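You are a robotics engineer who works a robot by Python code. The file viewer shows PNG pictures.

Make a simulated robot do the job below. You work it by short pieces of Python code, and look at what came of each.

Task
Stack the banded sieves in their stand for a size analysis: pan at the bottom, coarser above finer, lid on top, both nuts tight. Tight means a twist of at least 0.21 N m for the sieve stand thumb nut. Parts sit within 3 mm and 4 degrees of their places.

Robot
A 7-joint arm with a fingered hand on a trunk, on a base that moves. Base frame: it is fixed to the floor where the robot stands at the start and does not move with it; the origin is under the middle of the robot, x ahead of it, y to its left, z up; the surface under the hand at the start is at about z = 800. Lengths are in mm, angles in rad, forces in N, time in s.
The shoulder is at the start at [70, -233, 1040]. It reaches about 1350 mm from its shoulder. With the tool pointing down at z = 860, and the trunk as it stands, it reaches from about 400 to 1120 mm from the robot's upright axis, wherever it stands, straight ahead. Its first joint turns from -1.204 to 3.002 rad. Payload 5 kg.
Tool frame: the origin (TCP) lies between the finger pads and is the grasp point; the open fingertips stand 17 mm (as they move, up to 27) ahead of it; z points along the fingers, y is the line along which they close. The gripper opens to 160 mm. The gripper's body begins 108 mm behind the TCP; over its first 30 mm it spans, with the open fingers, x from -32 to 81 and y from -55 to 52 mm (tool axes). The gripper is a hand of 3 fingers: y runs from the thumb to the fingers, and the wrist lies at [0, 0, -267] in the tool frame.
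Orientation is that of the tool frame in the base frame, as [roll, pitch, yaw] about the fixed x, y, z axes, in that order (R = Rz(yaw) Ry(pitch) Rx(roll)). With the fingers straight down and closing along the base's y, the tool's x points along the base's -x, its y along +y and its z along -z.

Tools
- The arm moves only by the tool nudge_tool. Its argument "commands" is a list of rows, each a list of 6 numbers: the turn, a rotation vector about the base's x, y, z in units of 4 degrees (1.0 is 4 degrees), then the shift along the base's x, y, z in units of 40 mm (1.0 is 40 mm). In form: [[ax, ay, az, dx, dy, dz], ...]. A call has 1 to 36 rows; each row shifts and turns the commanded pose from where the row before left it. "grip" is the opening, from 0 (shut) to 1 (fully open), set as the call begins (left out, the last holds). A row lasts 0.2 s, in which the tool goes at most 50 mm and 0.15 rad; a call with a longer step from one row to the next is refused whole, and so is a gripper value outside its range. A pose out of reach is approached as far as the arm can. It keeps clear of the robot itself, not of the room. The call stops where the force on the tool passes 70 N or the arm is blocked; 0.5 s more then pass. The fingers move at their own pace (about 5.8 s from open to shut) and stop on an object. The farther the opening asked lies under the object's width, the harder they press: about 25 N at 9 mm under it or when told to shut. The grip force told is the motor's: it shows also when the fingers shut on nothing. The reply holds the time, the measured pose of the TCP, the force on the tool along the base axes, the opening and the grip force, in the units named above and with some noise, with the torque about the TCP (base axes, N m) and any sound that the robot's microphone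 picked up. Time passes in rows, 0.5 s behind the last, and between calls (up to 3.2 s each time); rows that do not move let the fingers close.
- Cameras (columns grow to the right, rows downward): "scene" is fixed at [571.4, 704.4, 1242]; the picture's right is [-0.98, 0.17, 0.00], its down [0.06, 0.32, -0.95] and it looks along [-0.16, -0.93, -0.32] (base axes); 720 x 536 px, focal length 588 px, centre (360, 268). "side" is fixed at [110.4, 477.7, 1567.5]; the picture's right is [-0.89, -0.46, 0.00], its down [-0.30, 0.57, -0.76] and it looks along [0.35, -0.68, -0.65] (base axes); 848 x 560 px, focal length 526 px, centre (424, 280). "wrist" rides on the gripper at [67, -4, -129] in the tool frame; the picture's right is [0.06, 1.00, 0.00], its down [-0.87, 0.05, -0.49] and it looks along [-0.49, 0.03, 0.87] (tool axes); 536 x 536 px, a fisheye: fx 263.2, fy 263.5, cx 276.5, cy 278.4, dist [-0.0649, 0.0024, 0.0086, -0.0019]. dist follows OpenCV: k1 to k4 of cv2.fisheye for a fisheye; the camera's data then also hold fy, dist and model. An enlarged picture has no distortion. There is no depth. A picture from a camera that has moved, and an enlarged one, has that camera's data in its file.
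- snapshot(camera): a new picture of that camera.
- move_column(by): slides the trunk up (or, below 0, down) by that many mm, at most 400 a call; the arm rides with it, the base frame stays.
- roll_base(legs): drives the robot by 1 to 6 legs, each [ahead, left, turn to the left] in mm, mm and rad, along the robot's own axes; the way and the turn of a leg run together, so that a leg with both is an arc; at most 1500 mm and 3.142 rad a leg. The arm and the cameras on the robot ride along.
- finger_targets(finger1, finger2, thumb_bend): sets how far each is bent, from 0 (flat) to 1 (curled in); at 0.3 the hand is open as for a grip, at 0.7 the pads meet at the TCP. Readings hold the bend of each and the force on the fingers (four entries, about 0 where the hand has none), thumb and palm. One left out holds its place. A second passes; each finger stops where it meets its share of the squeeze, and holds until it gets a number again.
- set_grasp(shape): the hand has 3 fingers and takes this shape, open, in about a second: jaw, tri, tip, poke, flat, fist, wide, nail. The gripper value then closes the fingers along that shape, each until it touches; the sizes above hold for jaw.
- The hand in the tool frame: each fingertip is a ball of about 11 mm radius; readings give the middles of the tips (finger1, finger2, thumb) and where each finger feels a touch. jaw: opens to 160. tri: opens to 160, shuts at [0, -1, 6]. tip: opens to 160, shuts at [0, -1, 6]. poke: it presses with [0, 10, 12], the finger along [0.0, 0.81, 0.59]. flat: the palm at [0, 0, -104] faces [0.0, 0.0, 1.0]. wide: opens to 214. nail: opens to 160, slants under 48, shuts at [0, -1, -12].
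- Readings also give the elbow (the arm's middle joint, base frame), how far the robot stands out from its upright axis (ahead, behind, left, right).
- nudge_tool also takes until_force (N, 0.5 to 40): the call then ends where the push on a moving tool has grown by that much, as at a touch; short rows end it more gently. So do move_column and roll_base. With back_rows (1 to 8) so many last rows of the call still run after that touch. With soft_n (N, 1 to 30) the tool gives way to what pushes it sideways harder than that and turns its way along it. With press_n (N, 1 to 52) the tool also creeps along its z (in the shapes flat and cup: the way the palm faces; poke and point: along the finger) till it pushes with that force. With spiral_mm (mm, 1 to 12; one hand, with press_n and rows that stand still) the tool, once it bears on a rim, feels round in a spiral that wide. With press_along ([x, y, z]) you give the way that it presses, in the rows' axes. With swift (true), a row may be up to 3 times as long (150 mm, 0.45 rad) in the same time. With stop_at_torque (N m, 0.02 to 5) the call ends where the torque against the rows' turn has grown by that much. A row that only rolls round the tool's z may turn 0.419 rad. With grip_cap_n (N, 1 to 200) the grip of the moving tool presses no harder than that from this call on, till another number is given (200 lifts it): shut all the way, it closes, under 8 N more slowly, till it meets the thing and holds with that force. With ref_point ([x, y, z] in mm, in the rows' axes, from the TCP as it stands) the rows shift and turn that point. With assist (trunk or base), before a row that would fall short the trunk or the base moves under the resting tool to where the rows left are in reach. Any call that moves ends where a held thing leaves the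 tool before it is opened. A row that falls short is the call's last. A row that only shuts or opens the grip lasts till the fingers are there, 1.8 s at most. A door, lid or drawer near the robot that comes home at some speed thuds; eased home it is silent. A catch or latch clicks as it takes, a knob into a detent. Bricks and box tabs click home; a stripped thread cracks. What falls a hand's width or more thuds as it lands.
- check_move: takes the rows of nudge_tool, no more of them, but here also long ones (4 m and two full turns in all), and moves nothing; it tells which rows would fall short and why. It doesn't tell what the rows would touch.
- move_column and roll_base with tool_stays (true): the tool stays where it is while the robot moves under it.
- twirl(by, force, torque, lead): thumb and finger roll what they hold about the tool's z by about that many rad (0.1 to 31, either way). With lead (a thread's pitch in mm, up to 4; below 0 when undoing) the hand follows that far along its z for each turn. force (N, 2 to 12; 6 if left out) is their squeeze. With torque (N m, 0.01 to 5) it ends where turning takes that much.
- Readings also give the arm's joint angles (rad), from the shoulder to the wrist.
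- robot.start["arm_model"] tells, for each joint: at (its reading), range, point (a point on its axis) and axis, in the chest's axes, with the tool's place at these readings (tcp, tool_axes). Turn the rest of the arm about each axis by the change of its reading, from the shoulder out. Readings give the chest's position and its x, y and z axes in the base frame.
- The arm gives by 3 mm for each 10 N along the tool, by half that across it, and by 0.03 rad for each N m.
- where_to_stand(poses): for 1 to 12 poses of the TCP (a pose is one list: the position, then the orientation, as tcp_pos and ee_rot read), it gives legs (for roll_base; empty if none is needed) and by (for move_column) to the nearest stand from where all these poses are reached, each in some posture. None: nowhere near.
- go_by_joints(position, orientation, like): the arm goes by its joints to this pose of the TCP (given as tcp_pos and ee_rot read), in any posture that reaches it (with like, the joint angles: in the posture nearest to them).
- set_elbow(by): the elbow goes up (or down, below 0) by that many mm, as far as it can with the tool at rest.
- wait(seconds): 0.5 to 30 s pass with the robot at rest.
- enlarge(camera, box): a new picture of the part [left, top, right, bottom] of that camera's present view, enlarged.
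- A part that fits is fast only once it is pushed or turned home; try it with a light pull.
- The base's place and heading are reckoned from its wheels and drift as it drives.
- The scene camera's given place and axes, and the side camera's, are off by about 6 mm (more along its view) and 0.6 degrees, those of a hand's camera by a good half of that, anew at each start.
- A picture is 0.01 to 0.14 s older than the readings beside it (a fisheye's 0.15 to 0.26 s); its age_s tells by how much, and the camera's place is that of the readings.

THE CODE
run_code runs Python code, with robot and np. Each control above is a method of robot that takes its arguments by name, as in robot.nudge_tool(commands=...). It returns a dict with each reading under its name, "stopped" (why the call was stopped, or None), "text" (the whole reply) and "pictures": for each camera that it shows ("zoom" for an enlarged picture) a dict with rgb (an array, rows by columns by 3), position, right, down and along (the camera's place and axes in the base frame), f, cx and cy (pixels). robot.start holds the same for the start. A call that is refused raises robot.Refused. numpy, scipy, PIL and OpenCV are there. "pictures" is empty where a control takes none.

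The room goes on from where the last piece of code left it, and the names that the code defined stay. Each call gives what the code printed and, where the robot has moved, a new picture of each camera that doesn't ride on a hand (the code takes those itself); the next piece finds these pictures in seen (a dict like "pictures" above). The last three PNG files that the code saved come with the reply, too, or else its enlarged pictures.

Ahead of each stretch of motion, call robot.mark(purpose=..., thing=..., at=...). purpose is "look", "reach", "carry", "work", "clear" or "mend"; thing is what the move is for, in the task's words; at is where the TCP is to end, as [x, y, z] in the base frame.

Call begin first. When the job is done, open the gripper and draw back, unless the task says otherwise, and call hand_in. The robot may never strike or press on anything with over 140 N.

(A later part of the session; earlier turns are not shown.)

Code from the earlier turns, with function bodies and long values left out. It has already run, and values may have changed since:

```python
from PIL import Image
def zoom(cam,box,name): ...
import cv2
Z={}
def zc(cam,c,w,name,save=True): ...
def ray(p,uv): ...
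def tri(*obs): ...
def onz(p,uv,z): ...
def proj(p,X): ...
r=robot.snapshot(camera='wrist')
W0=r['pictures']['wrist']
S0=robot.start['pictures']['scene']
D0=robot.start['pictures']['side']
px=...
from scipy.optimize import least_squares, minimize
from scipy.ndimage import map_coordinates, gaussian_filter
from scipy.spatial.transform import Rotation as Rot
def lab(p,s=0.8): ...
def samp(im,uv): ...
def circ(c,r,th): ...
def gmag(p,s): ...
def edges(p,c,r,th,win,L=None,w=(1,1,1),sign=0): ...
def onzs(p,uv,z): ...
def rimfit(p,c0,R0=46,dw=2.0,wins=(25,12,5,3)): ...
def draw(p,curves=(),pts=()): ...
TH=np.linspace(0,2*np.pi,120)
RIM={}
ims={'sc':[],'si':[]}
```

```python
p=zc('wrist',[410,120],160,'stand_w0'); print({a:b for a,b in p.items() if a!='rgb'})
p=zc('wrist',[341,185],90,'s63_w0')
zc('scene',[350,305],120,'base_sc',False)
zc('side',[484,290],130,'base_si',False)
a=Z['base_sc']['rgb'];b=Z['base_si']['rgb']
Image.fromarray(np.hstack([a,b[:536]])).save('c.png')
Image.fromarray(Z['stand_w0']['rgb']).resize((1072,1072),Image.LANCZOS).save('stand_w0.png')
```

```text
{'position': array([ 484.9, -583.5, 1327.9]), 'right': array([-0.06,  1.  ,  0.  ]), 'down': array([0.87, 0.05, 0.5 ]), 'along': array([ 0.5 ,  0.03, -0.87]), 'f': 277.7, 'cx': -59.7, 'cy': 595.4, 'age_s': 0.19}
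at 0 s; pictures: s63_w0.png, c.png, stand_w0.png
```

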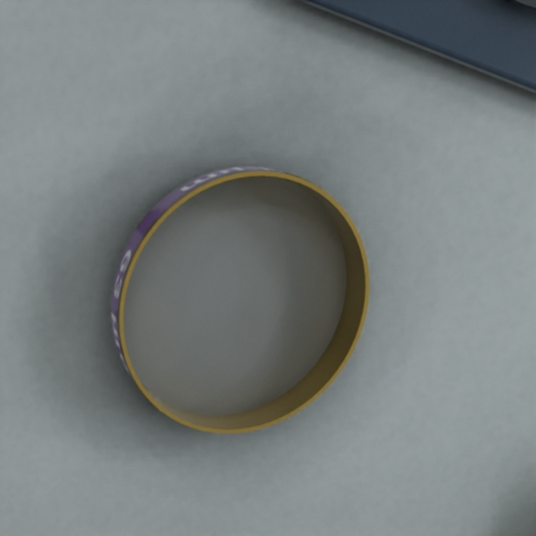

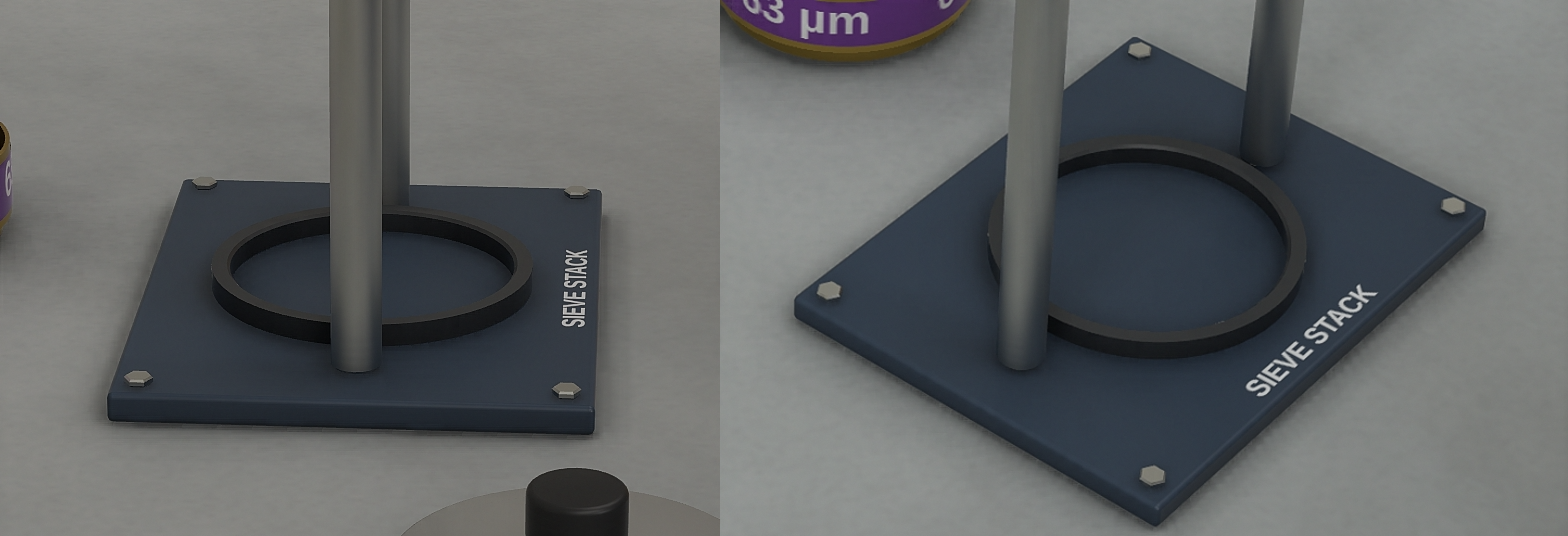

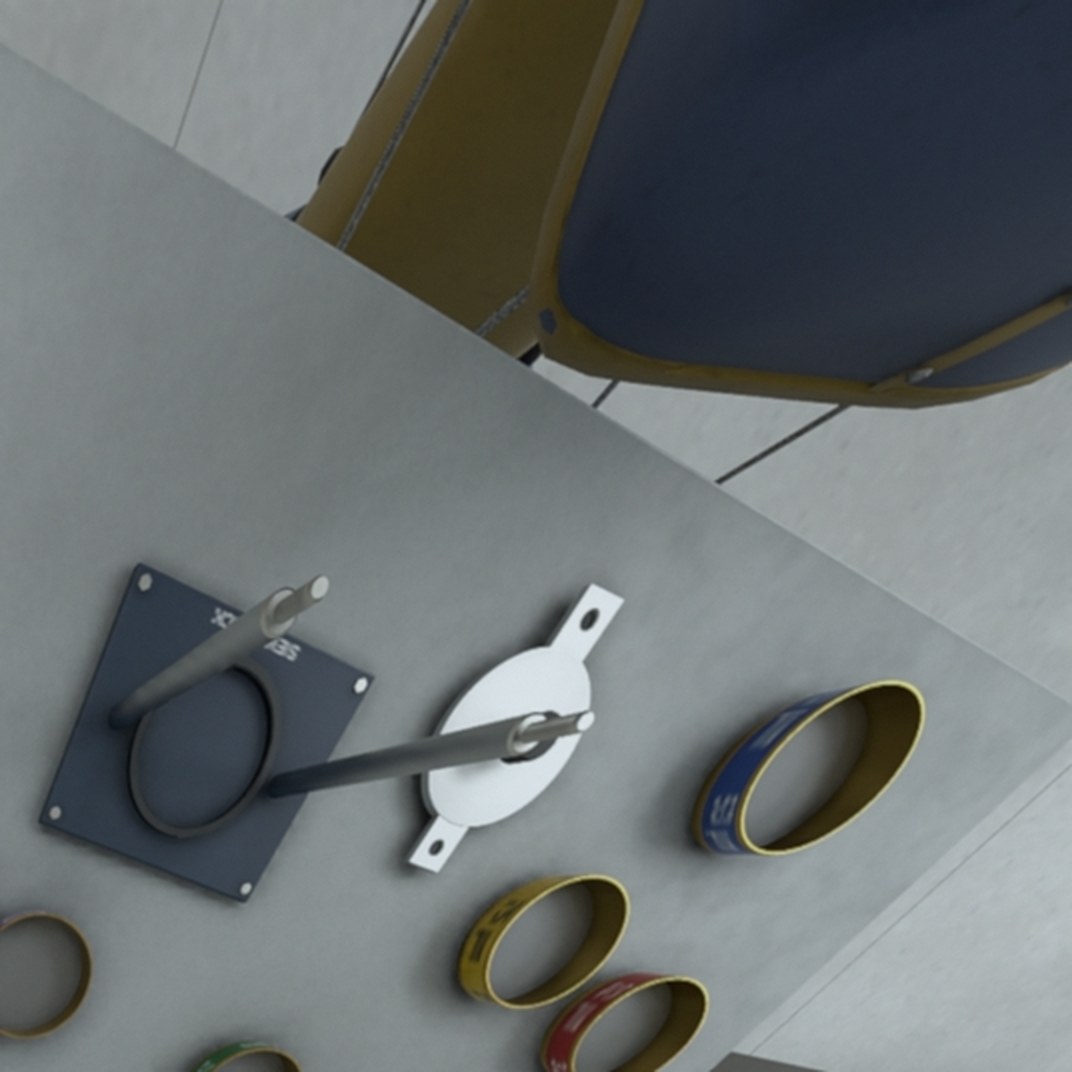

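```python
def Rof(rpy): return Rot.from_euler('xyz',rpy).as_matrix()
def corr(p,q):
    # q: 3 shift (camera axes, mm), 3 turn (camera axes, rad)
    B=np.stack([p['right'],p['down'],p['along']],1)
    U,_,Vt=np.linalg.svd(B);B=U@Vt
    B2=B@Rot.from_rotvec(q[3:6]).as_matrix()
    o=dict(p);o['position']=p['position']+B@q[:3];o['right'],o['down'],o['along']=B2.T
    return o
OBS=[] # (cam,pic,name,uv,sigma px)
def ob(cam,pic,d,s=1.0):
    for n,uv in d.items(): OBS.append((cam,pic,n,np.array(uv,float),s))
ob('sc','base_sc',dict(b1=(204,181),b2=(577,190),b3=(138,376),b4=(566,388)))
ob('si','base_si',dict(b1=(419,49),b2=(733,205),b3=(109,290),b4=(433,475)))
ob('w','stand_w0',{k:np.array(v)/2 for k,v in dict(b1=(56,813),b2=(145,581),b3=(246,889),b4=(361,685),pn=(586,719),pf=(320,587),h1=(436,847),h2=(590,619)).items()},.6)
ob('sc','posts_sc',dict(pn=(338,221),pf=(378,113)))
ob('si','posts_si',dict(pn=(289,336),pf=(559,150)))
ob('sc','lid_sc',dict(h1=(111,270),h2=(610,281),kn=(363,198)))
ob('si','lid_si',dict(h1=(235,160),h2=(606,388),kn=(416,216)))
ob('sc','nutA_sc',dict(nA=(359,239)));ob('si','nutA_si',dict(nA=(420,268)))
ob('sc','nutB_sc',dict(nB=(354,234)));ob('si','nutB_si',dict(nB=(422,261)))
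KNOWN={}
st=robot.start
for n,t in zip(('f1_0','f2_0','th_0'),st['fingertips']): KNOWN[n]=np.array(st['tcp_pos'])+Rof(st['ee_rot'])@np.array(t)
ob('sc','hand_sc0',dict(f1_0=(382,480),f2_0=(307,481)),3)
ob('si','hand_si0',dict(f1_0=(378,437),f2_0=(301,423),th_0=(533,283)),3)
CI={'sc':0,'si':1,'w':2}
SV=list(px)
RIMS=[(cam,k,p,eo[::3],ei[::3]) for (k,cam),(p,eo,ei) in RIM.items()]
C0={k:tri((S0,a),(D0,b))[0] for k,(a,b) in px.items()}
EXTRA=[]
def bundle(verbose=True):
    names=sorted({o[2] for o in OBS if o[2] not in KNOWN})
    X0=[tri(*[(Z[o[1]],o[3]) for o in OBS if o[2]==n])[0] for n in names]
    x0=np.r_[np.zeros(18),np.concatenate([C0[k][:2] for k in SV]),818,51,2,np.concatenate(X0)]
    def unpack(x):
        Q=x[:18].reshape(3,6);C={k:np.r_[x[18+2*i:20+2*i],x[32]] for i,k in enumerate(SV)}
        P=dict(zip(names,x[35:].reshape(-1,3)));P.update(KNOWN);return Q,C,x[33],x[34],P
    def f(x,show=False):
        Q,C,R,dw,P=unpack(x);r=[]
        for i in range(3):
            s=.6 if i==2 else 1
            r+=[Q[i,:3]/(np.array([4,4,7])*s),Q[i,3:]/(np.radians(.45)*s)]
        cp={}
        for cam,pic,n,uv,s in OBS:
            if pic not in cp: cp[pic]=corr(Z[pic],Q[CI[cam]])
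            e=proj(cp[pic],P[n])-uv;r.append(e/s)
            if show and np.abs(e/s).max()>1.2: print(pic,n,e)
        for cam,k,p,eo,ei in RIMS:
            pc=corr(p,Q[CI[cam]])
            for e,rr in((eo,R),(ei,R-dw)):
                if len(e): r.append((np.linalg.norm(onzs(pc,e,C[k][2])[:,:2]-C[k][:2],axis=1)-rr)/(.6 if cam!='w' else 2.))
        r.append(np.array([P['b1'][2]-P['b2'][2],P['b1'][2]-P['b3'][2],P['b1'][2]-P['b4'][2],P['pn'][2]-P['pf'][2],P['h1'][2]-P['h2'][2],P['nA'][2]-P['nB'][2]])/.1)
        r.append(((P['b1']+P['b2']+P['b3']+P['b4'])/4-(P['pn']+P['pf'])/2)[:2]/.1)
        for g in EXTRA: r.append(np.atleast_1d(g(Q,C,R,dw,P)))
        return np.concatenate(r)
    s=least_squares(f,x0,loss='soft_l1',f_scale=2,x_scale='jac')
    f(s.x,verbose);Q,C,R,dw,P=unpack(s.x)
    sd=np.sqrt(np.diag(np.linalg.inv(s.jac.T@s.jac)))
    if verbose:
        print('cost',s.cost,'R',R,'dw',dw,'sd',sd[18:35])
        for i in range(3):print(Q[i,:3],np.degrees(Q[i,3:]))
        for k in C:print(k,C[k])
        for k in names:print(k,P[k])
    return Q,C,R,dw,P
Q,C,RS,dw,P=bundle()
print(np.linalg.norm(P['pn']-P['pf']),np.linalg.norm(P['h1']-P['h2']))
```

```text
cost 16.889760207020622 R 49.97791249342761 dw 1.592169426091162 sd [1.46 2.3  1.06 1.75 1.42 2.6  1.46 1.83 1.49 2.63 0.72 1.59 1.18 2.23 1.72 0.22 0.11]
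[-1.82 -5.84 -7.7 ] [ 0.45  0.37 -0.06]
[ 2.58  0.39 -0.53] [-0.12 -0.31  0.13]
[ 0.88  2.52 -1.85] [-0.2  -0.2  -0.07]
pan [701.51  -3.8  834.73]
s20 [ 653.04 -225.9   834.73]
s32 [571.74  97.71 834.73]
s45 [ 786.12 -207.4   834.73]
s53 [382.98  94.   834.73]
s63 [ 557.97 -449.87  834.73]
s75 [504.77 -25.64 834.73]
b1 [ 439.8  -450.54  812.88]
b2 [ 311.28 -419.15  812.88]
b3 [ 480.72 -283.41  812.89]
b4 [ 352.36 -252.07  812.88]
h1 [ 443.6  -145.41  814.51]
h2 [ 310.75 -115.88  814.5 ]
kn [ 376.95 -130.09  838.1 ]
nA [734.14 115.38 819.96]
nB [832.   -61.52 819.96]
pf [ 379.87 -417.09 1024.66]
pn [ 412.23 -285.52 1024.67]
135.48501601016477 136.08686081573305
at 0 s; pictures: none, as the robot has not moved
```

```python
def camof(name): return 0 if '_sc' in name else 1 if '_si' in name else 2
def cz(name): return corr(Z[name],Q[camof(name)])
def up(p,box,k):
    o=dict(p);o['rgb']=cv2.resize(p['rgb'][box[1]:box[3],box[0]:box[2]],None,fx=k,fy=k,interpolation=cv2.INTER_CUBIC)
    o['f']=p['f']*k;o['cx']=(p['cx']-box[0])*k;o['cy']=(p['cy']-box[1])*k;return o
def bright(p,g=.6):
    o=dict(p);o['rgb']=(255*(p['rgb']/255.)**g).astype(np.uint8);return o
def dots(p,rings,n=60):
    im=p['rgb'].copy()
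    for j,(c,r) in enumerate(rings):
        col=[(0,255,0),(255,0,255),(0,255,255),(255,60,0),(255,255,0),(80,80,255)][j%6]
        for u in proj(p,circ(c,r,np.linspace(0,2*np.pi,n,endpoint=False))): cv2.circle(im,(int(u[0]),int(u[1])),1,col,-1)
    return im
at=lambda c,z:np.array([c[0],c[1],z])
c=C['s32'];p=bright(up(cz('s32_sc'),[60,50,660,536],2))
Image.fromarray(dots(p,[(at(c,834.7),50),(at(c,808.7),50),(at(c,801.7),45)],90)).save('a.png')
ST=(P['pn']+P['pf'])/2
p=bright(up(cz('base_si'),[200,80,660,420],3))
Image.fromarray(dots(p,[(at(ST,817.5),54),(at(ST,817.5),48.5),(at(ST,810.7),54),(at(ST,810.7),48.5),(at(P['pn'],810.7),8),(at(P['pf'],810.7),8)],70)).save('b.png')
p=bright(up(cz('nutA_sc'),[200,140,540,420],3),.5);c=P['nA']
Image.fromarray(dots(p,[(at(c,820),16),(at(c,807),17),(at(c,801),10),(at(c,820),4.5)],50)).save('c.png')
```

```text
at 0 s; pictures: a.png, b.png, c.png
```

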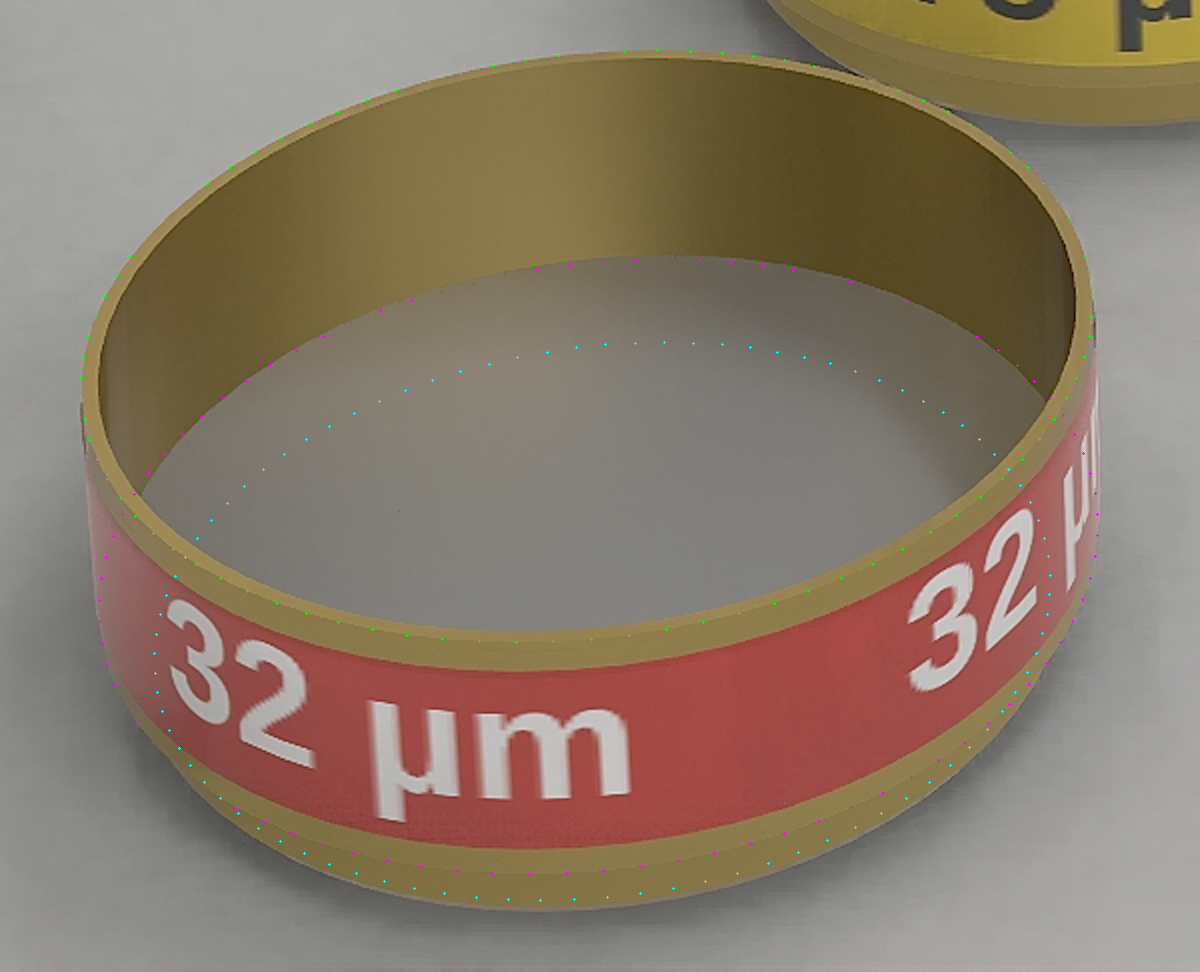

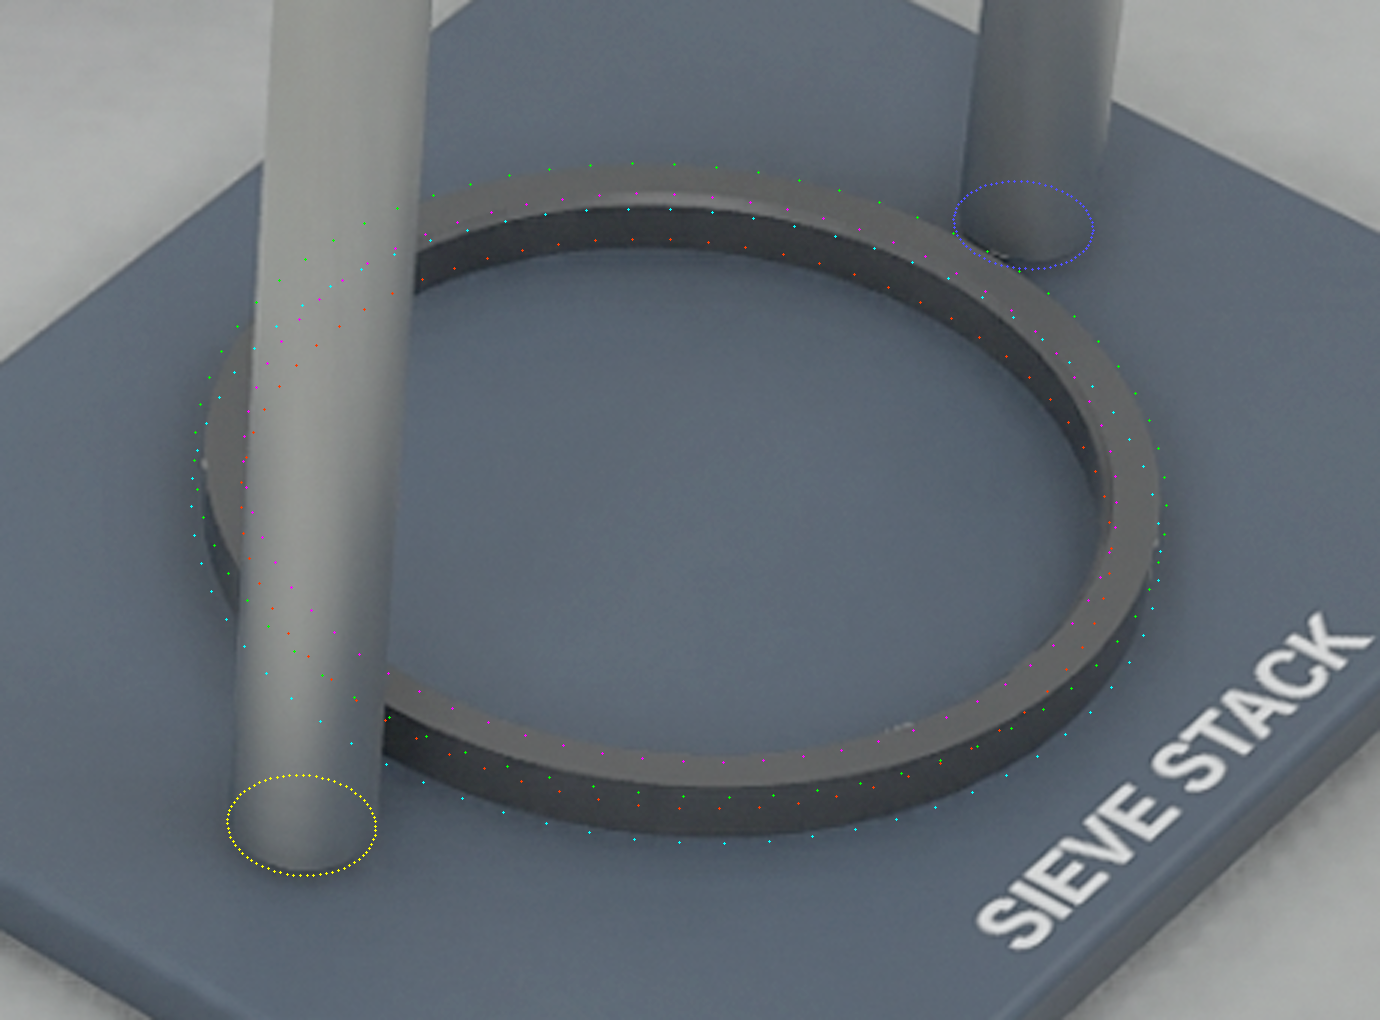

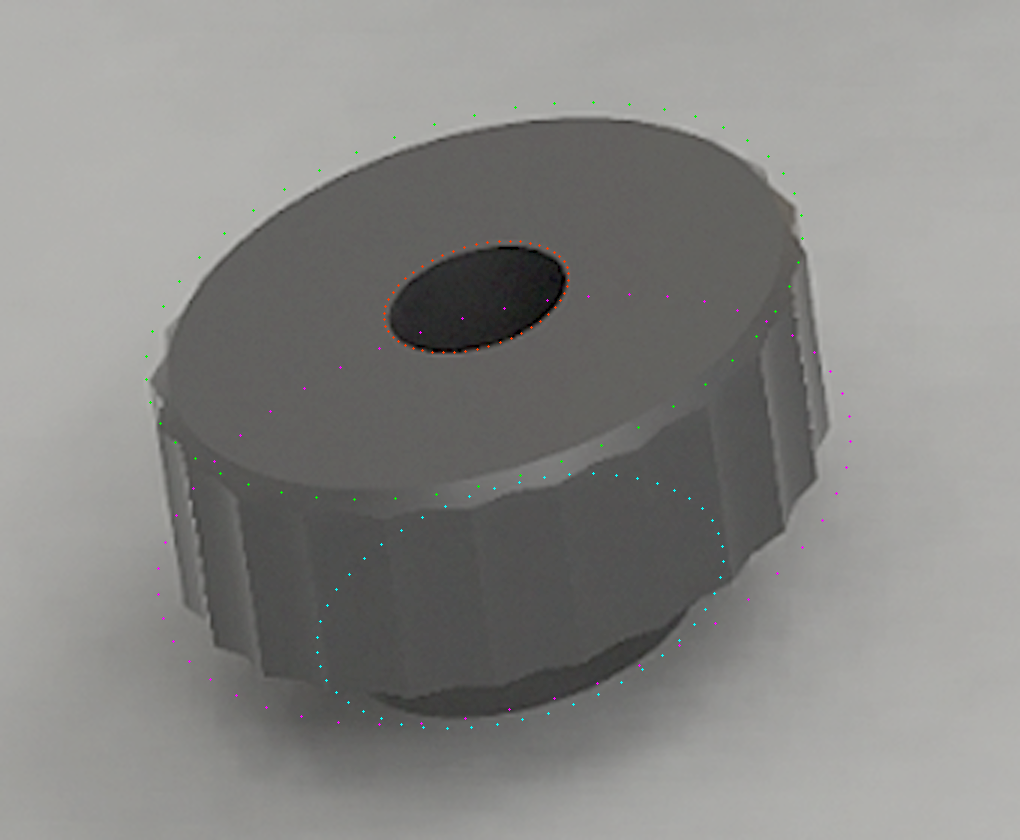

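```python
Sc=corr(S0,Q[0]);Dc=corr(D0,Q[1])
for uv in [(115,353),(492,138),(372,559)]: print('table',onz(Dc,uv,801.5))
for uv in [(225,229),(441,233),(0,432),(524,535)]: print('table',onz(Sc,uv,801.5))
zc('side',[170,450],300,'wall_si')
def Rdown(xang): # tool pointing down, tool x at this heading (deg)
    return Rof([np.pi,0,np.radians(xang)])
def rpy(R): return list(Rot.from_matrix(R).as_euler('xyz'))
U=np.radians(4)
def row(p0,R0,p1,R1): return list(np.r_[Rot.from_matrix(R1@R0.T).as_rotvec()/U,(np.array(p1)-p0)/40])
cmdp=np.array(st['tcp_pos']);cmdR=Rof(st['ee_rot'])
def chk(wps):
    p,R=cmdp,cmdR;rows=[]
    for p1,R1 in wps: rows.append(row(p,R,p1,R1));p,R=np.array(p1,float),R1
    return robot.check_move(commands=rows)['text']
for a in (218.2,114.2):
    Ra=Rdown(a)
    print(a,'stand',chk([(at(ST,1080),Ra),(at(ST,950),Ra),(at(ST,835),Ra)]))
    for k in SV: print(a,k,chk([(at(C[k],950),Ra),(at(C[k],826),Ra)]))
    print(robot.where_to_stand(poses=[list(at(ST,1080))+rpy(Ra),list(at(ST,835))+rpy(Ra)]+[list(at(C[k],826))+rpy(Ra) for k in SV]+[list(P['nA'])+rpy(Ra),list(P['nB'])+rpy(Ra)])['text'])
```

```text
table [958.62 149.52 801.5 ]
table [  660.54 -1055.64   801.5 ]
table [315.57 243.08 801.5 ]
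table [  665.73 -1054.61   801.5 ]
table [  37.18 -900.82  801.5 ]
table [918.34 -27.89 801.5 ]
table [320.91 262.36 801.5 ]
218.2 stand would fall short: row 2, 3 (row 2: joint 2, 4 at its end (1 is at the shoulder); short by 43.0 mm and 0.0 rad; the last pose is in reach with the trunk moved by -200.0 mm; with assist the robot looks for a place from which the rows are in reach)
fingertips at the last pose, as now bent (base frame): [[327.0, -287.0, 829.0], [350.0, -269.0, 829.0], [451.0, -421.0, 831.0]]
218.2 pan would fall short: row 1, 2 (row 1: joint 2, 5 at its end (1 is at the shoulder); short by 151.0 mm and 0.157 rad; another posture of the arm reaches the last pose; with assist the robot looks for a place from which the rows are in reach)
fingertips at the last pose, as now bent (base frame): [[632.0, 60.0, 820.0], [656.0, 79.0, 820.0], [756.0, -74.0, 822.0]]
218.2 s20 every row is in reach
fingertips at the last pose, as now bent (base frame): [[584.0, -162.0, 820.0], [607.0, -143.0, 820.0], [708.0, -296.0, 822.0]]
218.2 s32 would fall short: row 1, 2 (row 1: joint 2, 5 at its end (1 is at the shoulder); short by 205.0 mm and 0.192 rad; another posture of the arm reaches the last pose; with assist the robot looks for a place from which the rows are in reach)
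fingertips at the last pose, as now bent (base frame): [[502.0, 162.0, 820.0], [526.0, 180.0, 820.0], [627.0, 28.0, 822.0]]
218.2 s45 every row is in reach
fingertips at the last pose, as now bent (base frame): [[717.0, -143.0, 820.0], [740.0, -125.0, 820.0], [841.0, -277.0, 822.0]]
218.2 s53 would fall short: row 1, 2 (row 1: joint 2 at its end (1 is at the shoulder); short by 178.0 mm and 0.175 rad; another posture of the arm reaches the last pose; with assist the robot looks for a place from which the rows are in reach)
fingertips at the last pose, as now bent (base frame): [[314.0, 158.0, 820.0], [337.0, 177.0, 820.0], [438.0, 24.0, 822.0]]
218.2 s63 every row is in reach
fingertips at the last pose, as now bent (base frame): [[489.0, -386.0, 820.0], [512.0, -367.0, 820.0], [613.0, -520.0, 822.0]]
218.2 s75 would fall short: row 1, 2 (row 1: joint 2, 5 at its end (1 is at the shoulder); short by 56.0 mm and 0.07 rad; another posture of the arm reaches the last pose; with assist the robot looks for a place from which the rows are in reach)
fingertips at the last pose, as now bent (base frame): [[435.0, 38.0, 820.0], [459.0, 57.0, 820.0], [560.0, -96.0, 822.0]]
legs: [[-75.0, 0.0, 0.0]]
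by: 0.0
114.2 stand would fall short: row 2, 3 (row 2: joint 2, 4 at its end (1 is at the shoulder); short by 44.0 mm and 0.0 rad; the last pose is in reach with the trunk moved by -200.0 mm; with assist the robot looks for a place from which the rows are in reach)
fingertips at the last pose, as now bent (base frame): [[470.0, -298.0, 829.0], [482.0, -326.0, 829.0], [310.0, -386.0, 831.0]]
114.2 pan would fall short: row 1, 2 (row 1: joint 2, 5 at its end (1 is at the shoulder); short by 151.0 mm and 0.262 rad; another posture of the arm reaches the last pose; with assist the robot looks for a place from which the rows are in reach)
fingertips at the last pose, as now bent (base frame): [[776.0, 49.0, 820.0], [788.0, 22.0, 820.0], [616.0, -39.0, 822.0]]
114.2 s20 every row is in reach
fingertips at the last pose, as now bent (base frame): [[727.0, -173.0, 820.0], [739.0, -200.0, 820.0], [567.0, -261.0, 822.0]]
114.2 s32 would fall short: row 1, 2 (row 1: joint 2, 5 at its end (1 is at the shoulder); short by 206.0 mm and 0.332 rad; another posture of the arm reaches the last pose; with assist the robot looks for a place from which the rows are in reach)
fingertips at the last pose, as now bent (base frame): [[646.0, 151.0, 820.0], [658.0, 123.0, 820.0], [486.0, 63.0, 822.0]]
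114.2 s45 every row is in reach
fingertips at the last pose, as now bent (base frame): [[860.0, -154.0, 820.0], [872.0, -182.0, 820.0], [700.0, -243.0, 822.0]]
114.2 s53 would fall short: row 1, 2 (row 1: joint 2 at its end (1 is at the shoulder); short by 179.0 mm and 0.279 rad; another posture of the arm reaches the last pose; with assist the robot looks for a place from which the rows are in reach)
fingertips at the last pose, as now bent (base frame): [[457.0, 147.0, 820.0], [469.0, 120.0, 820.0], [297.0, 59.0, 822.0]]
114.2 s63 every row is in reach
fingertips at the last pose, as now bent (base frame): [[632.0, -397.0, 820.0], [644.0, -424.0, 820.0], [472.0, -485.0, 822.0]]
114.2 s75 would fall short: row 1, 2 (row 1: joint 2, 5 at its end (1 is at the shoulder); short by 56.0 mm and 0.105 rad; the last pose is in reach with the trunk moved by -100.0 mm; with assist the robot looks for a place from which the rows are in reach)
fingertips at the last pose, as now bent (base frame): [[579.0, 27.0, 820.0], [591.0, 0.0, 820.0], [419.0, -61.0, 822.0]]
legs: [[-75.0, 0.0, 0.0]]
by: 0.0
at 0 s; pictures: scene, side, wall_si.png
```

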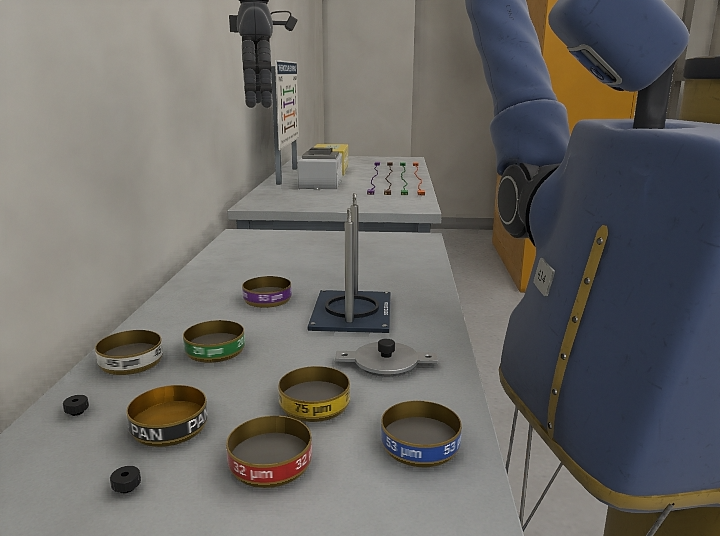

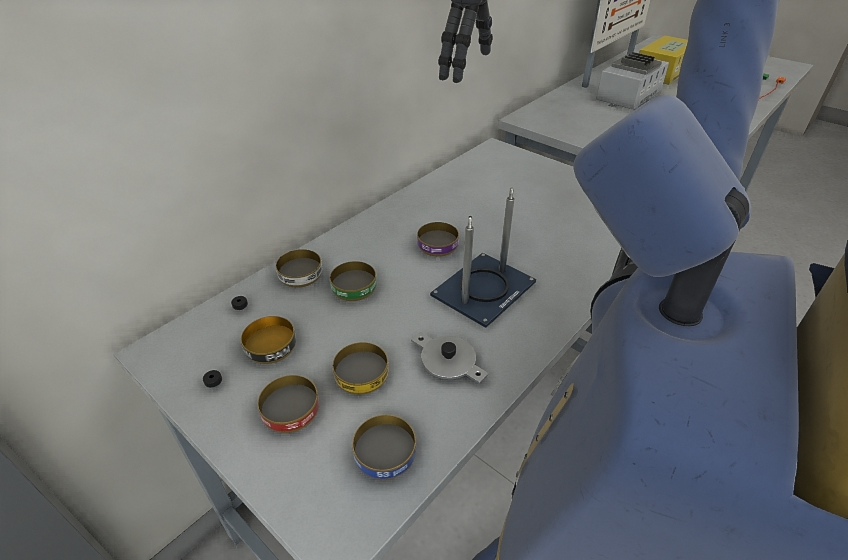

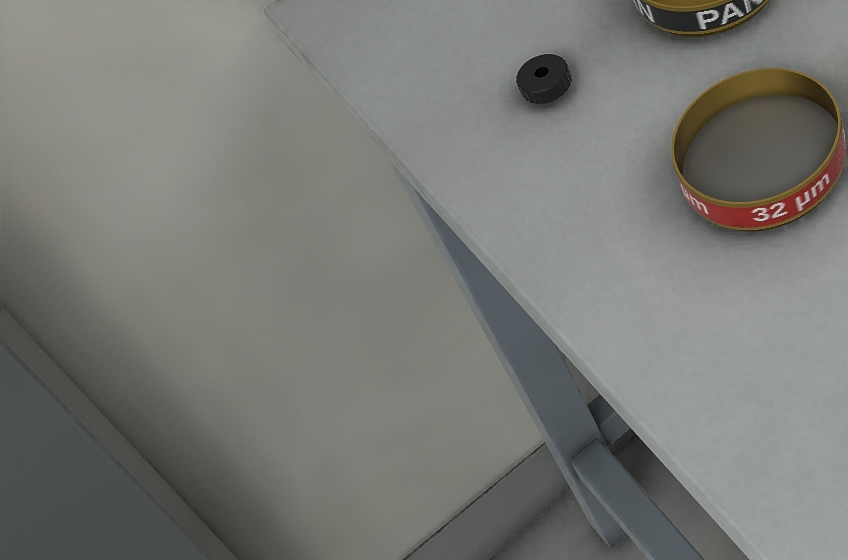

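```python
wd=np.array([958.62-660.54,149.52+1055.64]);wd/=np.linalg.norm(wd);wn=np.array([wd[1],-wd[0]])
print('table edge',np.array([958.6,149.5])@wn,np.array([918.3,-27.9])@wn,'front',np.array([315.6,243.1])@wn)
for uv in [(500,553),(572,492)]: x=onz(cz('wall_si'),uv,0);print('skirting',x,x[:2]@wn)
for k in('s45','pan'):print(k,C[k][:2]@wn)
print(P['nB'][:2]@wn,P['nA'][:2]@wn, np.degrees(np.arctan2(wd[1],wd[0])))
AM=st['arm_model'];q0=np.array(AM['at']);RNG=np.array(AM['range']);AP=np.array(AM['point']);AX=np.array(AM['axis']);AX/=np.linalg.norm(AX,axis=1)[:,None]
T0p=np.array(AM['tcp']);T0R=np.array(AM['tool_axes']).T
def rodr(a,t):
    K=np.array([[0,-a[2],a[1]],[a[2],0,-a[0]],[-a[1],a[0],0]]);return np.eye(3)+np.sin(t)*K+(1-np.cos(t))*K@K
def fk(q):
    R=np.eye(3);t=np.zeros(3);pts=[];axs=[]
    for i in range(7):
        pts.append(R@AP[i]+t);axs.append(R@AX[i])
        Ri=rodr(AX[i],q[i]-q0[i]);t=t+R@(AP[i]-Ri@AP[i]);R=R@Ri
    return R@T0p+t,R@T0R,np.array(pts),np.array(axs)
def logR(R):
    return Rot.from_matrix(R).as_rotvec()
MID=RNG.mean(1);HALF=(RNG[:,1]-RNG[:,0])/2
def ik(p,R,q,it=60,cen=0.0):
    q=np.array(q,float)
    for k in range(it):
        a,Ra,pts,axs=fk(q);e=np.r_[(p-a)/300,logR(R@Ra.T)]
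        J=np.r_[np.cross(axs,a-pts).T/300,axs.T];free=np.ones(7,bool)
        g=(np.exp(-(q-RNG[:,0])/.15)-np.exp(-(RNG[:,1]-q)/.15));g=cen*g/max(np.abs(g).max(),.02) if k<it-6 else 0*g
        for _ in range(3):
            Jf=J*free;Ji=Jf.T@np.linalg.inv(Jf@Jf.T+1e-3*np.eye(6));dq=Ji@e+(g*free-Ji@(Jf@g))
            bad=((q<=RNG[:,0]+1e-6)&(dq<0))|((q>=RNG[:,1]-1e-6)&(dq>0))
            if not (bad&free).any():break
            free&=~bad
        dq*=min(1,.3/max(np.abs(dq).max(),1e-9));q=np.clip(q+dq,RNG[:,0],RNG[:,1])
        if cen==0 and np.abs(e).max()<1e-4:break
    a,Ra,pts,_=fk(q)
    return q,np.linalg.norm(np.r_[p-a,300*logR(R@Ra.T)]),pts
marg=lambda q:np.minimum(q-RNG[:,0],RNG[:,1]-q).min()
rng=np.random.default_rng(0)
for ch in ([0,0,1040],[-100,0,1040],[0,0,1340],[0,0,1540]):
  ch=np.array(ch,float);print('chest',ch)
  for nm,p in(('standlow',at(ST,835)),('standhi',at(ST,1080)),('s53',at(C['s53'],826)),('nB',P['nB'])):
    sols=[]
    for t in range(14):
        q,e,pts=ik(p-ch,Rdown(218),MID+HALF*rng.uniform(-.9,.9,7),80,.05)
        if e<1 and not any(np.abs(q-s[0]).max()<.4 for s in sols):sols.append((q,pts[3]+ch))
    for q,el in sols:print('  ',nm,q,round(marg(q),2),'elbow',el.round())
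```

```text
table edge 894.663723567087 898.1365611287849 front 247.99938348893676
skirting [999.9 202.3   0. ] 922.0803975890705
skirting [979.34 121.68   0.  ] 921.474977063281
s45 812.9237520042859
pan 681.8995421144463
822.4301434710816 684.9642366238932 76.10747923343757
chest [   0.    0. 1040.]
   standhi [ 0.19  2.37  0.42  2.39 -1.22  0.96  0.44] 0.13 elbow [  21. -607. 1455.]
   s53 [ 2.21  0.15 -1.74  2.41 -1.04  0.36  1.65] 0.1 elbow [ 522. -273. 1371.]
   nB [ 2.13  0.3  -2.21  1.58 -1.11  0.53  0.58] 0.36 elbow [ 542. -363. 1313.]
chest [-100.    0. 1040.]
   standlow [-0.38  2.26  0.43  2.42 -1.04  0.38  0.58] 0.09 elbow [ 136. -648. 1377.]
   standlow [ 2.61 -0.35  2.45  2.43  0.64  0.39  0.66] 0.05 elbow [ 263.  -57. 1489.]
   standlow [ 2.52  1.06 -2.33  2.42 -1.33  0.36  0.57] 0.09 elbow [ 160. -705. 1271.]
   standhi [-0.04  2.4   0.49  2.21 -1.23  0.87  0.37] 0.16 elbow [  16. -591. 1469.]
   standhi [ 2.96  0.87 -2.4   2.2  -1.47  0.82  0.35] 0.0 elbow [  63. -640. 1413.]
   s53 [ 2.26  0.18 -1.93  2.25 -0.96  0.39  1.41] 0.26 elbow [ 406. -290. 1390.]
   nB [ 2.05  0.18 -2.25  1.25 -1.15  0.63  0.37] 0.31 elbow [ 473. -300. 1279.]
chest [   0.    0. 1340.]
   standlow [ 1.41  1.24 -1.87  2.48 -1.32 -0.37  0.53] 0.04 elbow [ 280. -748. 1300.]
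   standlow [ 1.85 -0.29  2.42  2.48  0.84 -0.37  0.56] 0.04 elbow [ 598.  -88. 1467.]
   s53 [ 1.69 -0.01 -2.1   2.28 -1.07 -0.24  1.53] 0.24 elbow [ 627. -188. 1392.]
   nB [ 1.67  0.31 -2.12  1.47 -1.06  0.15  0.51] 0.41 elbow [ 611. -369. 1380.]
chest [   0.    0. 1540.]
   standlow [-0.38  0.12  0.07  2.18  0.55 -1.85 -2.79] 0.15 elbow [-102. -303. 1010.]
   standlow [ 0.88  1.15 -1.68  2.17 -1.04 -0.62  0.19] 0.35 elbow [ 269. -726. 1373.]
   standlow [ 1.46 -0.34  2.46  2.18  0.79 -0.57  0.83] 0.06 elbow [ 599.  -65. 1453.]
   s53 [-0.22 -0.01 -0.59  2.02 -0.44 -1.87 -1.23] 0.13 elbow [ -22. -202.  987.]
   s53 [ 1.28  0.06 -2.16  1.98 -1.1  -0.51  1.22] 0.36 elbow [ 600. -234. 1360.]
   nB [ 1.35  0.26 -2.02  1.19 -1.02 -0.02  0.31] 0.45 elbow [ 602. -341. 1405.]
   nB [ 0.42 -0.08 -0.26  1.3   0.24 -1.73 -2.21] 0.28 elbow [ 329. -176. 1046.]
at 0 s; pictures: none, as the robot has not moved
```

```python
import time
poses={'st_lo':at(ST,835),'st_hi':at(ST,1080),'pf':at(P['pf'],1060),'pn':at(P['pn'],1015),'lid':at(P['kn'],832),'nA':P['nA'],'nB':P['nB'],'nBh':at(P['nB'],900)}
for k in SV: poses[k]=at(C[k],826)
for k in('s32','s53','pan'): poses[k+'h']=at(C[k],950)
def Rz(a): return Rot.from_euler('z',a).as_matrix()
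def evalstand(bx,by,h,cz_,qs):
    out={}
    for n,p in poses.items():
        q,e,pts=ik(Rz(-h)@(p-np.array([bx,by,cz_])),Rz(-h)@Rdown(218),qs,45,.06)
        out[n]=round(float(marg(q)),2) if e<1.5 else -round(float(e))
    return out
t=time.time()
for b in [(-150,0,0,1040),(-150,200,0,1040),(-150,300,0,1040),(-150,400,0,1040),(-200,100,.3,1040),(-200,200,.3,1040),(-250,0,.6,1040),(-250,100,.6,1040),(-300,0,.6,1040),(-150,300,0,1240),(-200,200,.3,1240)]:
    print('F1',b,evalstand(*b,[-.2,2.2,.4,2,-1,.6,.4]))
for b in [(-100,0,0,1040),(-150,0,0,1040),(-200,0,0,1040),(-150,0,0,1200),(-200,0,0,1200),(-100,0,-.25,1040),(-100,0,-.25,1200)]:
    print('F2',b,evalstand(*b,[2.2,.5,-2.1,2,-1,.4,.6]))
print(time.time()-t)
```

```text
F1 (-150, 0, 0, 1040) {'st_lo': 0.2, 'st_hi': 0.14, 'pf': 0.17, 'pn': 0.16, 'lid': 0.05, 'nA': -193, 'nB': -138, 'nBh': -160, 'pan': -111, 's20': 0.0, 's32': -134, 's45': -52, 's53': -110, 's63': 0.25, 's75': -44, 's32h': -147, 's53h': -131, 'panh': -117}
F1 (-150, 200, 0, 1040) {'st_lo': 0.37, 'st_hi': 0.14, 'pf': 0.15, 'pn': 0.2, 'lid': 0.15, 'nA': -82, 'nB': -59, 'nBh': -60, 'pan': -11, 's20': 0.14, 's32': -13, 's45': 0.0, 's53': 0.01, 's63': 0.31, 's75': 0.11, 's32h': -20, 's53h': 0.02, 'panh': -24}
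F1 (-150, 300, 0, 1040) {'st_lo': 0.37, 'st_hi': 0.13, 'pf': 0.15, 'pn': 0.2, 'lid': 0.22, 'nA': -35, 'nB': -33, 'nBh': -35, 'pan': 0.01, 's20': 0.18, 's32': 0.04, 's45': 0.0, 's53': 0.13, 's63': 0.31, 's75': 0.21, 's32h': 0.01, 's53h': 0.15, 'panh': 0.0}
F1 (-150, 400, 0, 1040) {'st_lo': 0.37, 'st_hi': 0.12, 'pf': 0.15, 'pn': 0.2, 'lid': 0.32, 'nA': 0.0, 'nB': -18, 'nBh': -24, 'pan': 0.07, 's20': 0.21, 's32': 0.13, 's45': 0.0, 's53': 0.15, 's63': 0.3, 's75': 0.28, 's32h': 0.09, 's53h': 0.21, 'panh': 0.02}
F1 (-200, 100, 0.3, 1040) {'st_lo': 0.28, 'st_hi': 0.12, 'pf': 0.12, 'pn': 0.21, 'lid': 0.09, 'nA': -12, 'nB': 0.0, 'nBh': -2, 'pan': 0.07, 's20': 0.28, 's32': 0.05, 's45': 0.13, 's53': 0.1, 's63': 0.38, 's75': 0.23, 's32h': 0.02, 's53h': 0.1, 'panh': 0.02}
F1 (-200, 200, 0.3, 1040) {'st_lo': 0.35, 'st_hi': 0.1, 'pf': 0.11, 'pn': 0.19, 'lid': 0.13, 'nA': 0.02, 'nB': 0.04, 'nBh': 0.01, 'pan': 0.16, 's20': 0.32, 's32': 0.17, 's45': 0.19, 's53': 0.12, 's63': 0.39, 's75': 0.31, 's32h': 0.12, 's53h': 0.19, 'panh': 0.09}
F1 (-250, 0, 0.6, 1040) {'st_lo': 0.22, 'st_hi': 0.07, 'pf': 0.05, 'pn': 0.17, 'lid': 0.08, 'nA': 0.06, 'nB': 0.13, 'nBh': 0.08, 'pan': 0.21, 's20': 0.36, 's32': 0.19, 's45': 0.29, 's53': 0.23, 's63': 0.36, 's75': 0.32, 's32h': 0.13, 's53h': 0.19, 'panh': 0.13}
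F1 (-250, 100, 0.6, 1040) {'st_lo': 0.25, 'st_hi': 0.03, 'pf': 0.02, 'pn': 0.13, 'lid': 0.1, 'nA': 0.17, 'nB': 0.21, 'nBh': 0.16, 'pan': 0.29, 's20': 0.38, 's32': 0.28, 's45': 0.33, 's53': 0.14, 's63': 0.36, 's75': 0.37, 's32h': 0.2, 's53h': 0.21, 'panh': 0.19}
F1 (-300, 0, 0.6, 1040) {'st_lo': 0.33, 'st_hi': 0.09, 'pf': 0.08, 'pn': 0.18, 'lid': 0.19, 'nA': 0.02, 'nB': 0.05, 'nBh': 0.0, 'pan': 0.17, 's20': 0.35, 's32': 0.16, 's45': 0.23, 's53': 0.22, 's63': 0.38, 's75': 0.31, 's32h': 0.1, 's53h': 0.18, 'panh': 0.09}
F1 (-150, 300, 0, 1240) {'st_lo': 0.54, 'st_hi': 0.33, 'pf': 0.35, 'pn': 0.38, 'lid': 0.25, 'nA': -79, 'nB': -72, 'nBh': -48, 'pan': -14, 's20': 0.12, 's32': -4, 's45': -19, 's53': 0.06, 's63': 0.27, 's75': 0.16, 's32h': 0.03, 's53h': 0.13, 'panh': 0.01}
F1 (-200, 200, 0.3, 1240) {'st_lo': 0.43, 'st_hi': 0.3, 'pf': 0.3, 'pn': 0.34, 'lid': 0.17, 'nA': -8, 'nB': -3, 'nBh': 0.04, 'pan': 0.1, 's20': 0.32, 's32': 0.12, 's45': 0.09, 's53': 0.16, 's63': 0.58, 's75': 0.29, 's32h': 0.17, 's53h': 0.12, 'panh': 0.17}
F2 (-100, 0, 0, 1040) {'st_lo': 0.09, 'st_hi': 0.0, 'pf': -36, 'pn': 0.13, 'lid': 0.04, 'nA': 0.39, 'nB': 0.31, 'nBh': 0.27, 'pan': 0.39, 's20': 0.3, 's32': 0.47, 's45': 0.29, 's53': 0.26, 's63': 0.12, 's75': 0.38, 's32h': 0.46, 's53h': 0.32, 'panh': 0.35}
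F2 (-150, 0, 0, 1040) {'st_lo': 0.16, 'st_hi': 0.03, 'pf': -3, 'pn': 0.16, 'lid': 0.14, 'nA': 0.36, 'nB': 0.27, 'nBh': 0.21, 'pan': 0.36, 's20': 0.3, 's32': 0.45, 's45': 0.27, 's53': 0.36, 's63': 0.15, 's75': 0.43, 's32h': 0.43, 's53h': 0.41, 'panh': 0.31}
F2 (-200, 0, 0, 1040) {'st_lo': 0.18, 'st_hi': 0.06, 'pf': 0.0, 'pn': 0.17, 'lid': 0.25, 'nA': 0.31, 'nB': 0.18, 'nBh': 0.04, 'pan': 0.34, 's20': 0.29, 's32': 0.42, 's45': 0.24, 's53': 0.46, 's63': 0.17, 's75': 0.41, 's32h': 0.4, 's53h': 0.48, 'panh': 0.27}
F2 (-150, 0, 0, 1200) {'st_lo': 0.22, 'st_hi': 0.12, 'pf': 0.03, 'pn': 0.22, 'lid': 0.16, 'nA': 0.37, 'nB': 0.33, 'nBh': 0.3, 'pan': 0.39, 's20': 0.34, 's32': 0.44, 's45': 0.33, 's53': 0.38, 's63': 0.24, 's75': 0.43, 's32h': 0.45, 's53h': 0.35, 'panh': 0.37}
F2 (-200, 0, 0, 1200) {'st_lo': 0.25, 'st_hi': 0.14, 'pf': 0.07, 'pn': 0.24, 'lid': 0.27, 'nA': 0.33, 'nB': 0.28, 'nBh': 0.25, 'pan': 0.37, 's20': 0.34, 's32': 0.42, 's45': 0.31, 's53': 0.47, 's63': 0.26, 's75': 0.42, 's32h': 0.43, 's53h': 0.45, 'panh': 0.35}
F2 (-100, 0, -0.25, 1040) {'st_lo': 0.21, 'st_hi': 0.19, 'pf': 0.13, 'pn': 0.3, 'lid': 0.16, 'nA': 0.13, 'nB': 0.24, 'nBh': 0.2, 'pan': 0.34, 's20': 0.38, 's32': 0.3, 's45': 0.33, 's53': 0.37, 's63': 0.27, 's75': 0.5, 's32h': 0.31, 's53h': 0.44, 'panh': 0.32}
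F2 (-100, 0, -0.25, 1200) {'st_lo': 0.23, 'st_hi': 0.26, 'pf': 0.22, 'pn': 0.23, 'lid': 0.18, 'nA': 0.13, 'nB': 0.26, 'nBh': 0.25, 'pan': 0.35, 's20': 0.4, 's32': 0.28, 's45': 0.37, 's53': 0.29, 's63': 0.33, 's75': 0.47, 's32h': 0.3, 's53h': 0.35, 'panh': 0.35}
3.450798511505127
at 0 s; pictures: none, as the robot has not moved
```

```python
res=[]
for bx in(-160,-200,-240):
  for by in(80,140,200):
    for h in(.4,.55,.7):
      for z in(1040,1140,1220):
        o=evalstand(bx,by,h,z,[-.2,2.2,.4,2,-1,.6,.4]);res.append((min(o.values()),bx,by,h,z,min(o,key=o.get)))
res.sort(reverse=True)
for r_ in res[:14]:print(r_)
print([r_ for r_ in res if r_[4]==1040][:4])
def chkb(b,wps):
    bx,by,h,z=b
    return chk([(Rz(-h)@(np.array(p)-[bx,by,z-1040]),Rz(-h)@R) for p,R in wps]).split('\n')[0]
Ra=Rdown(218.2)
for b in [res[0][1:5],[r_ for r_ in res if r_[4]==1040][0][1:5]]:
    print(b)
    for k,c in list(C.items())+[('lid',P['kn']),('nA',P['nA']),('nB',P['nB'])]:
        print(k,chkb(b,[(at(ST,1070),Ra),(at(c,950),Ra),(at(c,815),Ra),(at(c,950),Ra),(at(ST,1070),Ra),(at(ST,835),Ra)]))
```

```text
(0.11, -240, 140, 0.55, 1220, 'nB')
(0.1, -240, 200, 0.55, 1140, 's53')
(0.1, -240, 140, 0.55, 1140, 'lid')
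(0.09, -240, 200, 0.55, 1220, 's53h')
(0.08, -240, 200, 0.4, 1140, 'nA')
(0.08, -240, 80, 0.7, 1220, 'lid')
(0.08, -240, 80, 0.55, 1140, 'lid')
(0.07, -200, 200, 0.4, 1220, 's53h')
(0.07, -200, 200, 0.4, 1140, 's53')
(0.07, -200, 200, 0.4, 1040, 'st_hi')
(0.07, -240, 80, 0.55, 1220, 'nA')
(0.06, -200, 140, 0.4, 1140, 'lid')
(0.06, -200, 140, 0.4, 1040, 'nA')
(0.05, -240, 140, 0.7, 1220, 's53h')
[(0.07, -200, 200, 0.4, 1040, 'st_hi'), (0.06, -200, 140, 0.4, 1040, 'nA'), (0.04, -240, 80, 0.55, 1040, 'pf'), (0.03, -240, 200, 0.4, 1040, 'nBh')]
(-240, 140, 0.55, 1220)
pan every row is in reach
s20 every row is in reach
s32 every row is in reach
s45 every row is in reach
s53 every row is in reach
s63 every row is in reach
s75 every row is in reach
lid every row is in reach
nA every row is in reach
nB every row is in reach
(-200, 200, 0.4, 1040)
pan every row is in reach
s20 every row is in reach
s32 every row is in reach
s45 every row is in reach
s53 every row is in reach
s63 every row is in reach
s75 every row is in reach
lid every row is in reach
nA every row is in reach
nB every row is in reach
at 0 s; pictures: scene, side
```

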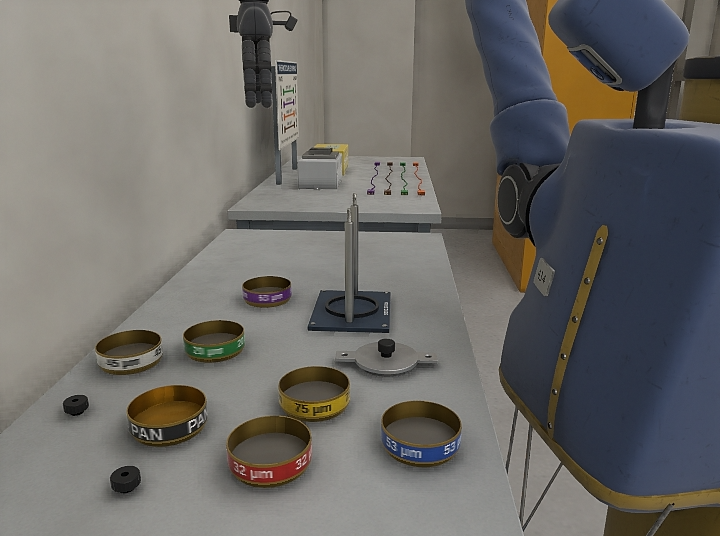

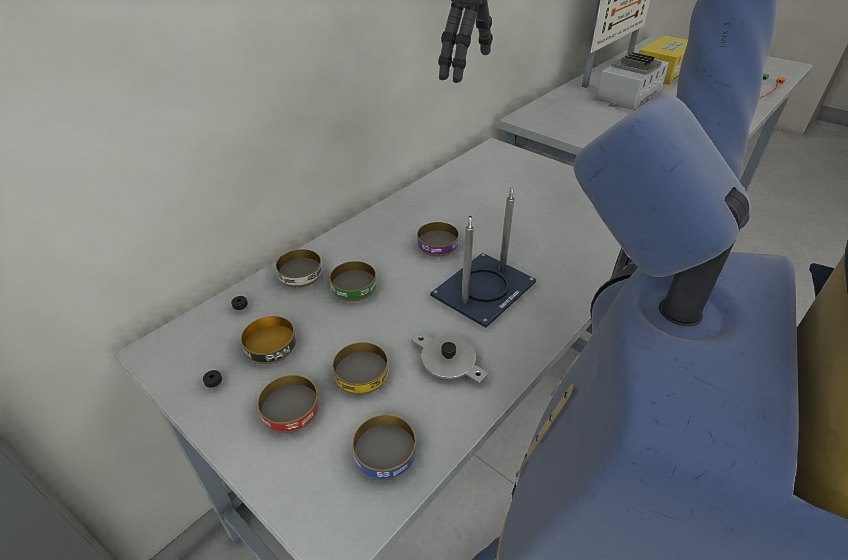

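```python
robot.mark(purpose='reach',thing='pan',at=[701,-4,826])
r=robot.roll_base(legs=[[-189,226,.55]]);print(r['text'])
if not r['stopped']:
    r=robot.move_column(by=100,tool_stays=True);print(r['text'])
```

```text
t: 2.4
tcp_pos: [536.0, -35.4, 1201.8]
ee_rot: [3.139, 0.007, -2.581]
force: [-1.1, -0.2, 0.6]
torque: [-0.02, -0.03, -0.03]
finger_gap: 159.9
gripper_force: 0.1
shape: jaw
bend: [0.3, 0.3, 0.3]
finger forces: [0.1, 0.0, 0.0, 0.0, 0.0, 0.0]
fingertips: [[15.4, 90.2, 6.3], [-15.5, 90.0, 6.2], [0.5, -92.4, 5.1]]
joint angles: [0.002, 2.566, 0.091, 1.693, -1.463, 0.99, 0.234]
elbow: [134.4, -236.3, 1512.5]
trunk travel left (down, up): [-430.0, 510.0]
robot x, y, heading: [-242.6, 161.4, 0.556]
stands out: [601.0, 280.0, 280.0, 685.0]
chest position: [-237.2, 159.2, 1039.4]
chest axes: [[0.8471, 0.5314, -0.002], [-0.5314, 0.8471, 0.0044], [0.0041, -0.0026, 1.0]]
t: 4.4
tcp_pos: [536.3, -35.3, 1199.6]
ee_rot: [3.138, 0.005, -2.58]
force: [0.1, 0.3, -0.2]
torque: [-0.03, 0.0, -0.03]
finger_gap: 159.9
gripper_force: 0.1
shape: jaw
bend: [0.3, 0.3, 0.3]
finger forces: [0.0, 0.0, 0.1, 0.0, 0.0, 0.0]
fingertips: [[15.4, 90.2, 6.3], [-15.5, 90.0, 6.2], [0.5, -92.4, 5.1]]
joint angles: [0.005, 2.416, 0.117, 1.862, -1.36, 0.829, 0.438]
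elbow: [171.1, -294.2, 1566.3]
trunk travel left (down, up): [-530.0, 410.0]
robot x, y, heading: [-242.3, 161.2, 0.556]
stands out: [609.0, 280.0, 280.0, 706.0]
chest position: [-235.6, 156.8, 1139.9]
chest axes: [[0.8473, 0.5312, -0.0022], [-0.5311, 0.8473, 0.0051], [0.0046, -0.0032, 1.0]]
at 4 s; pictures: scene, side
```

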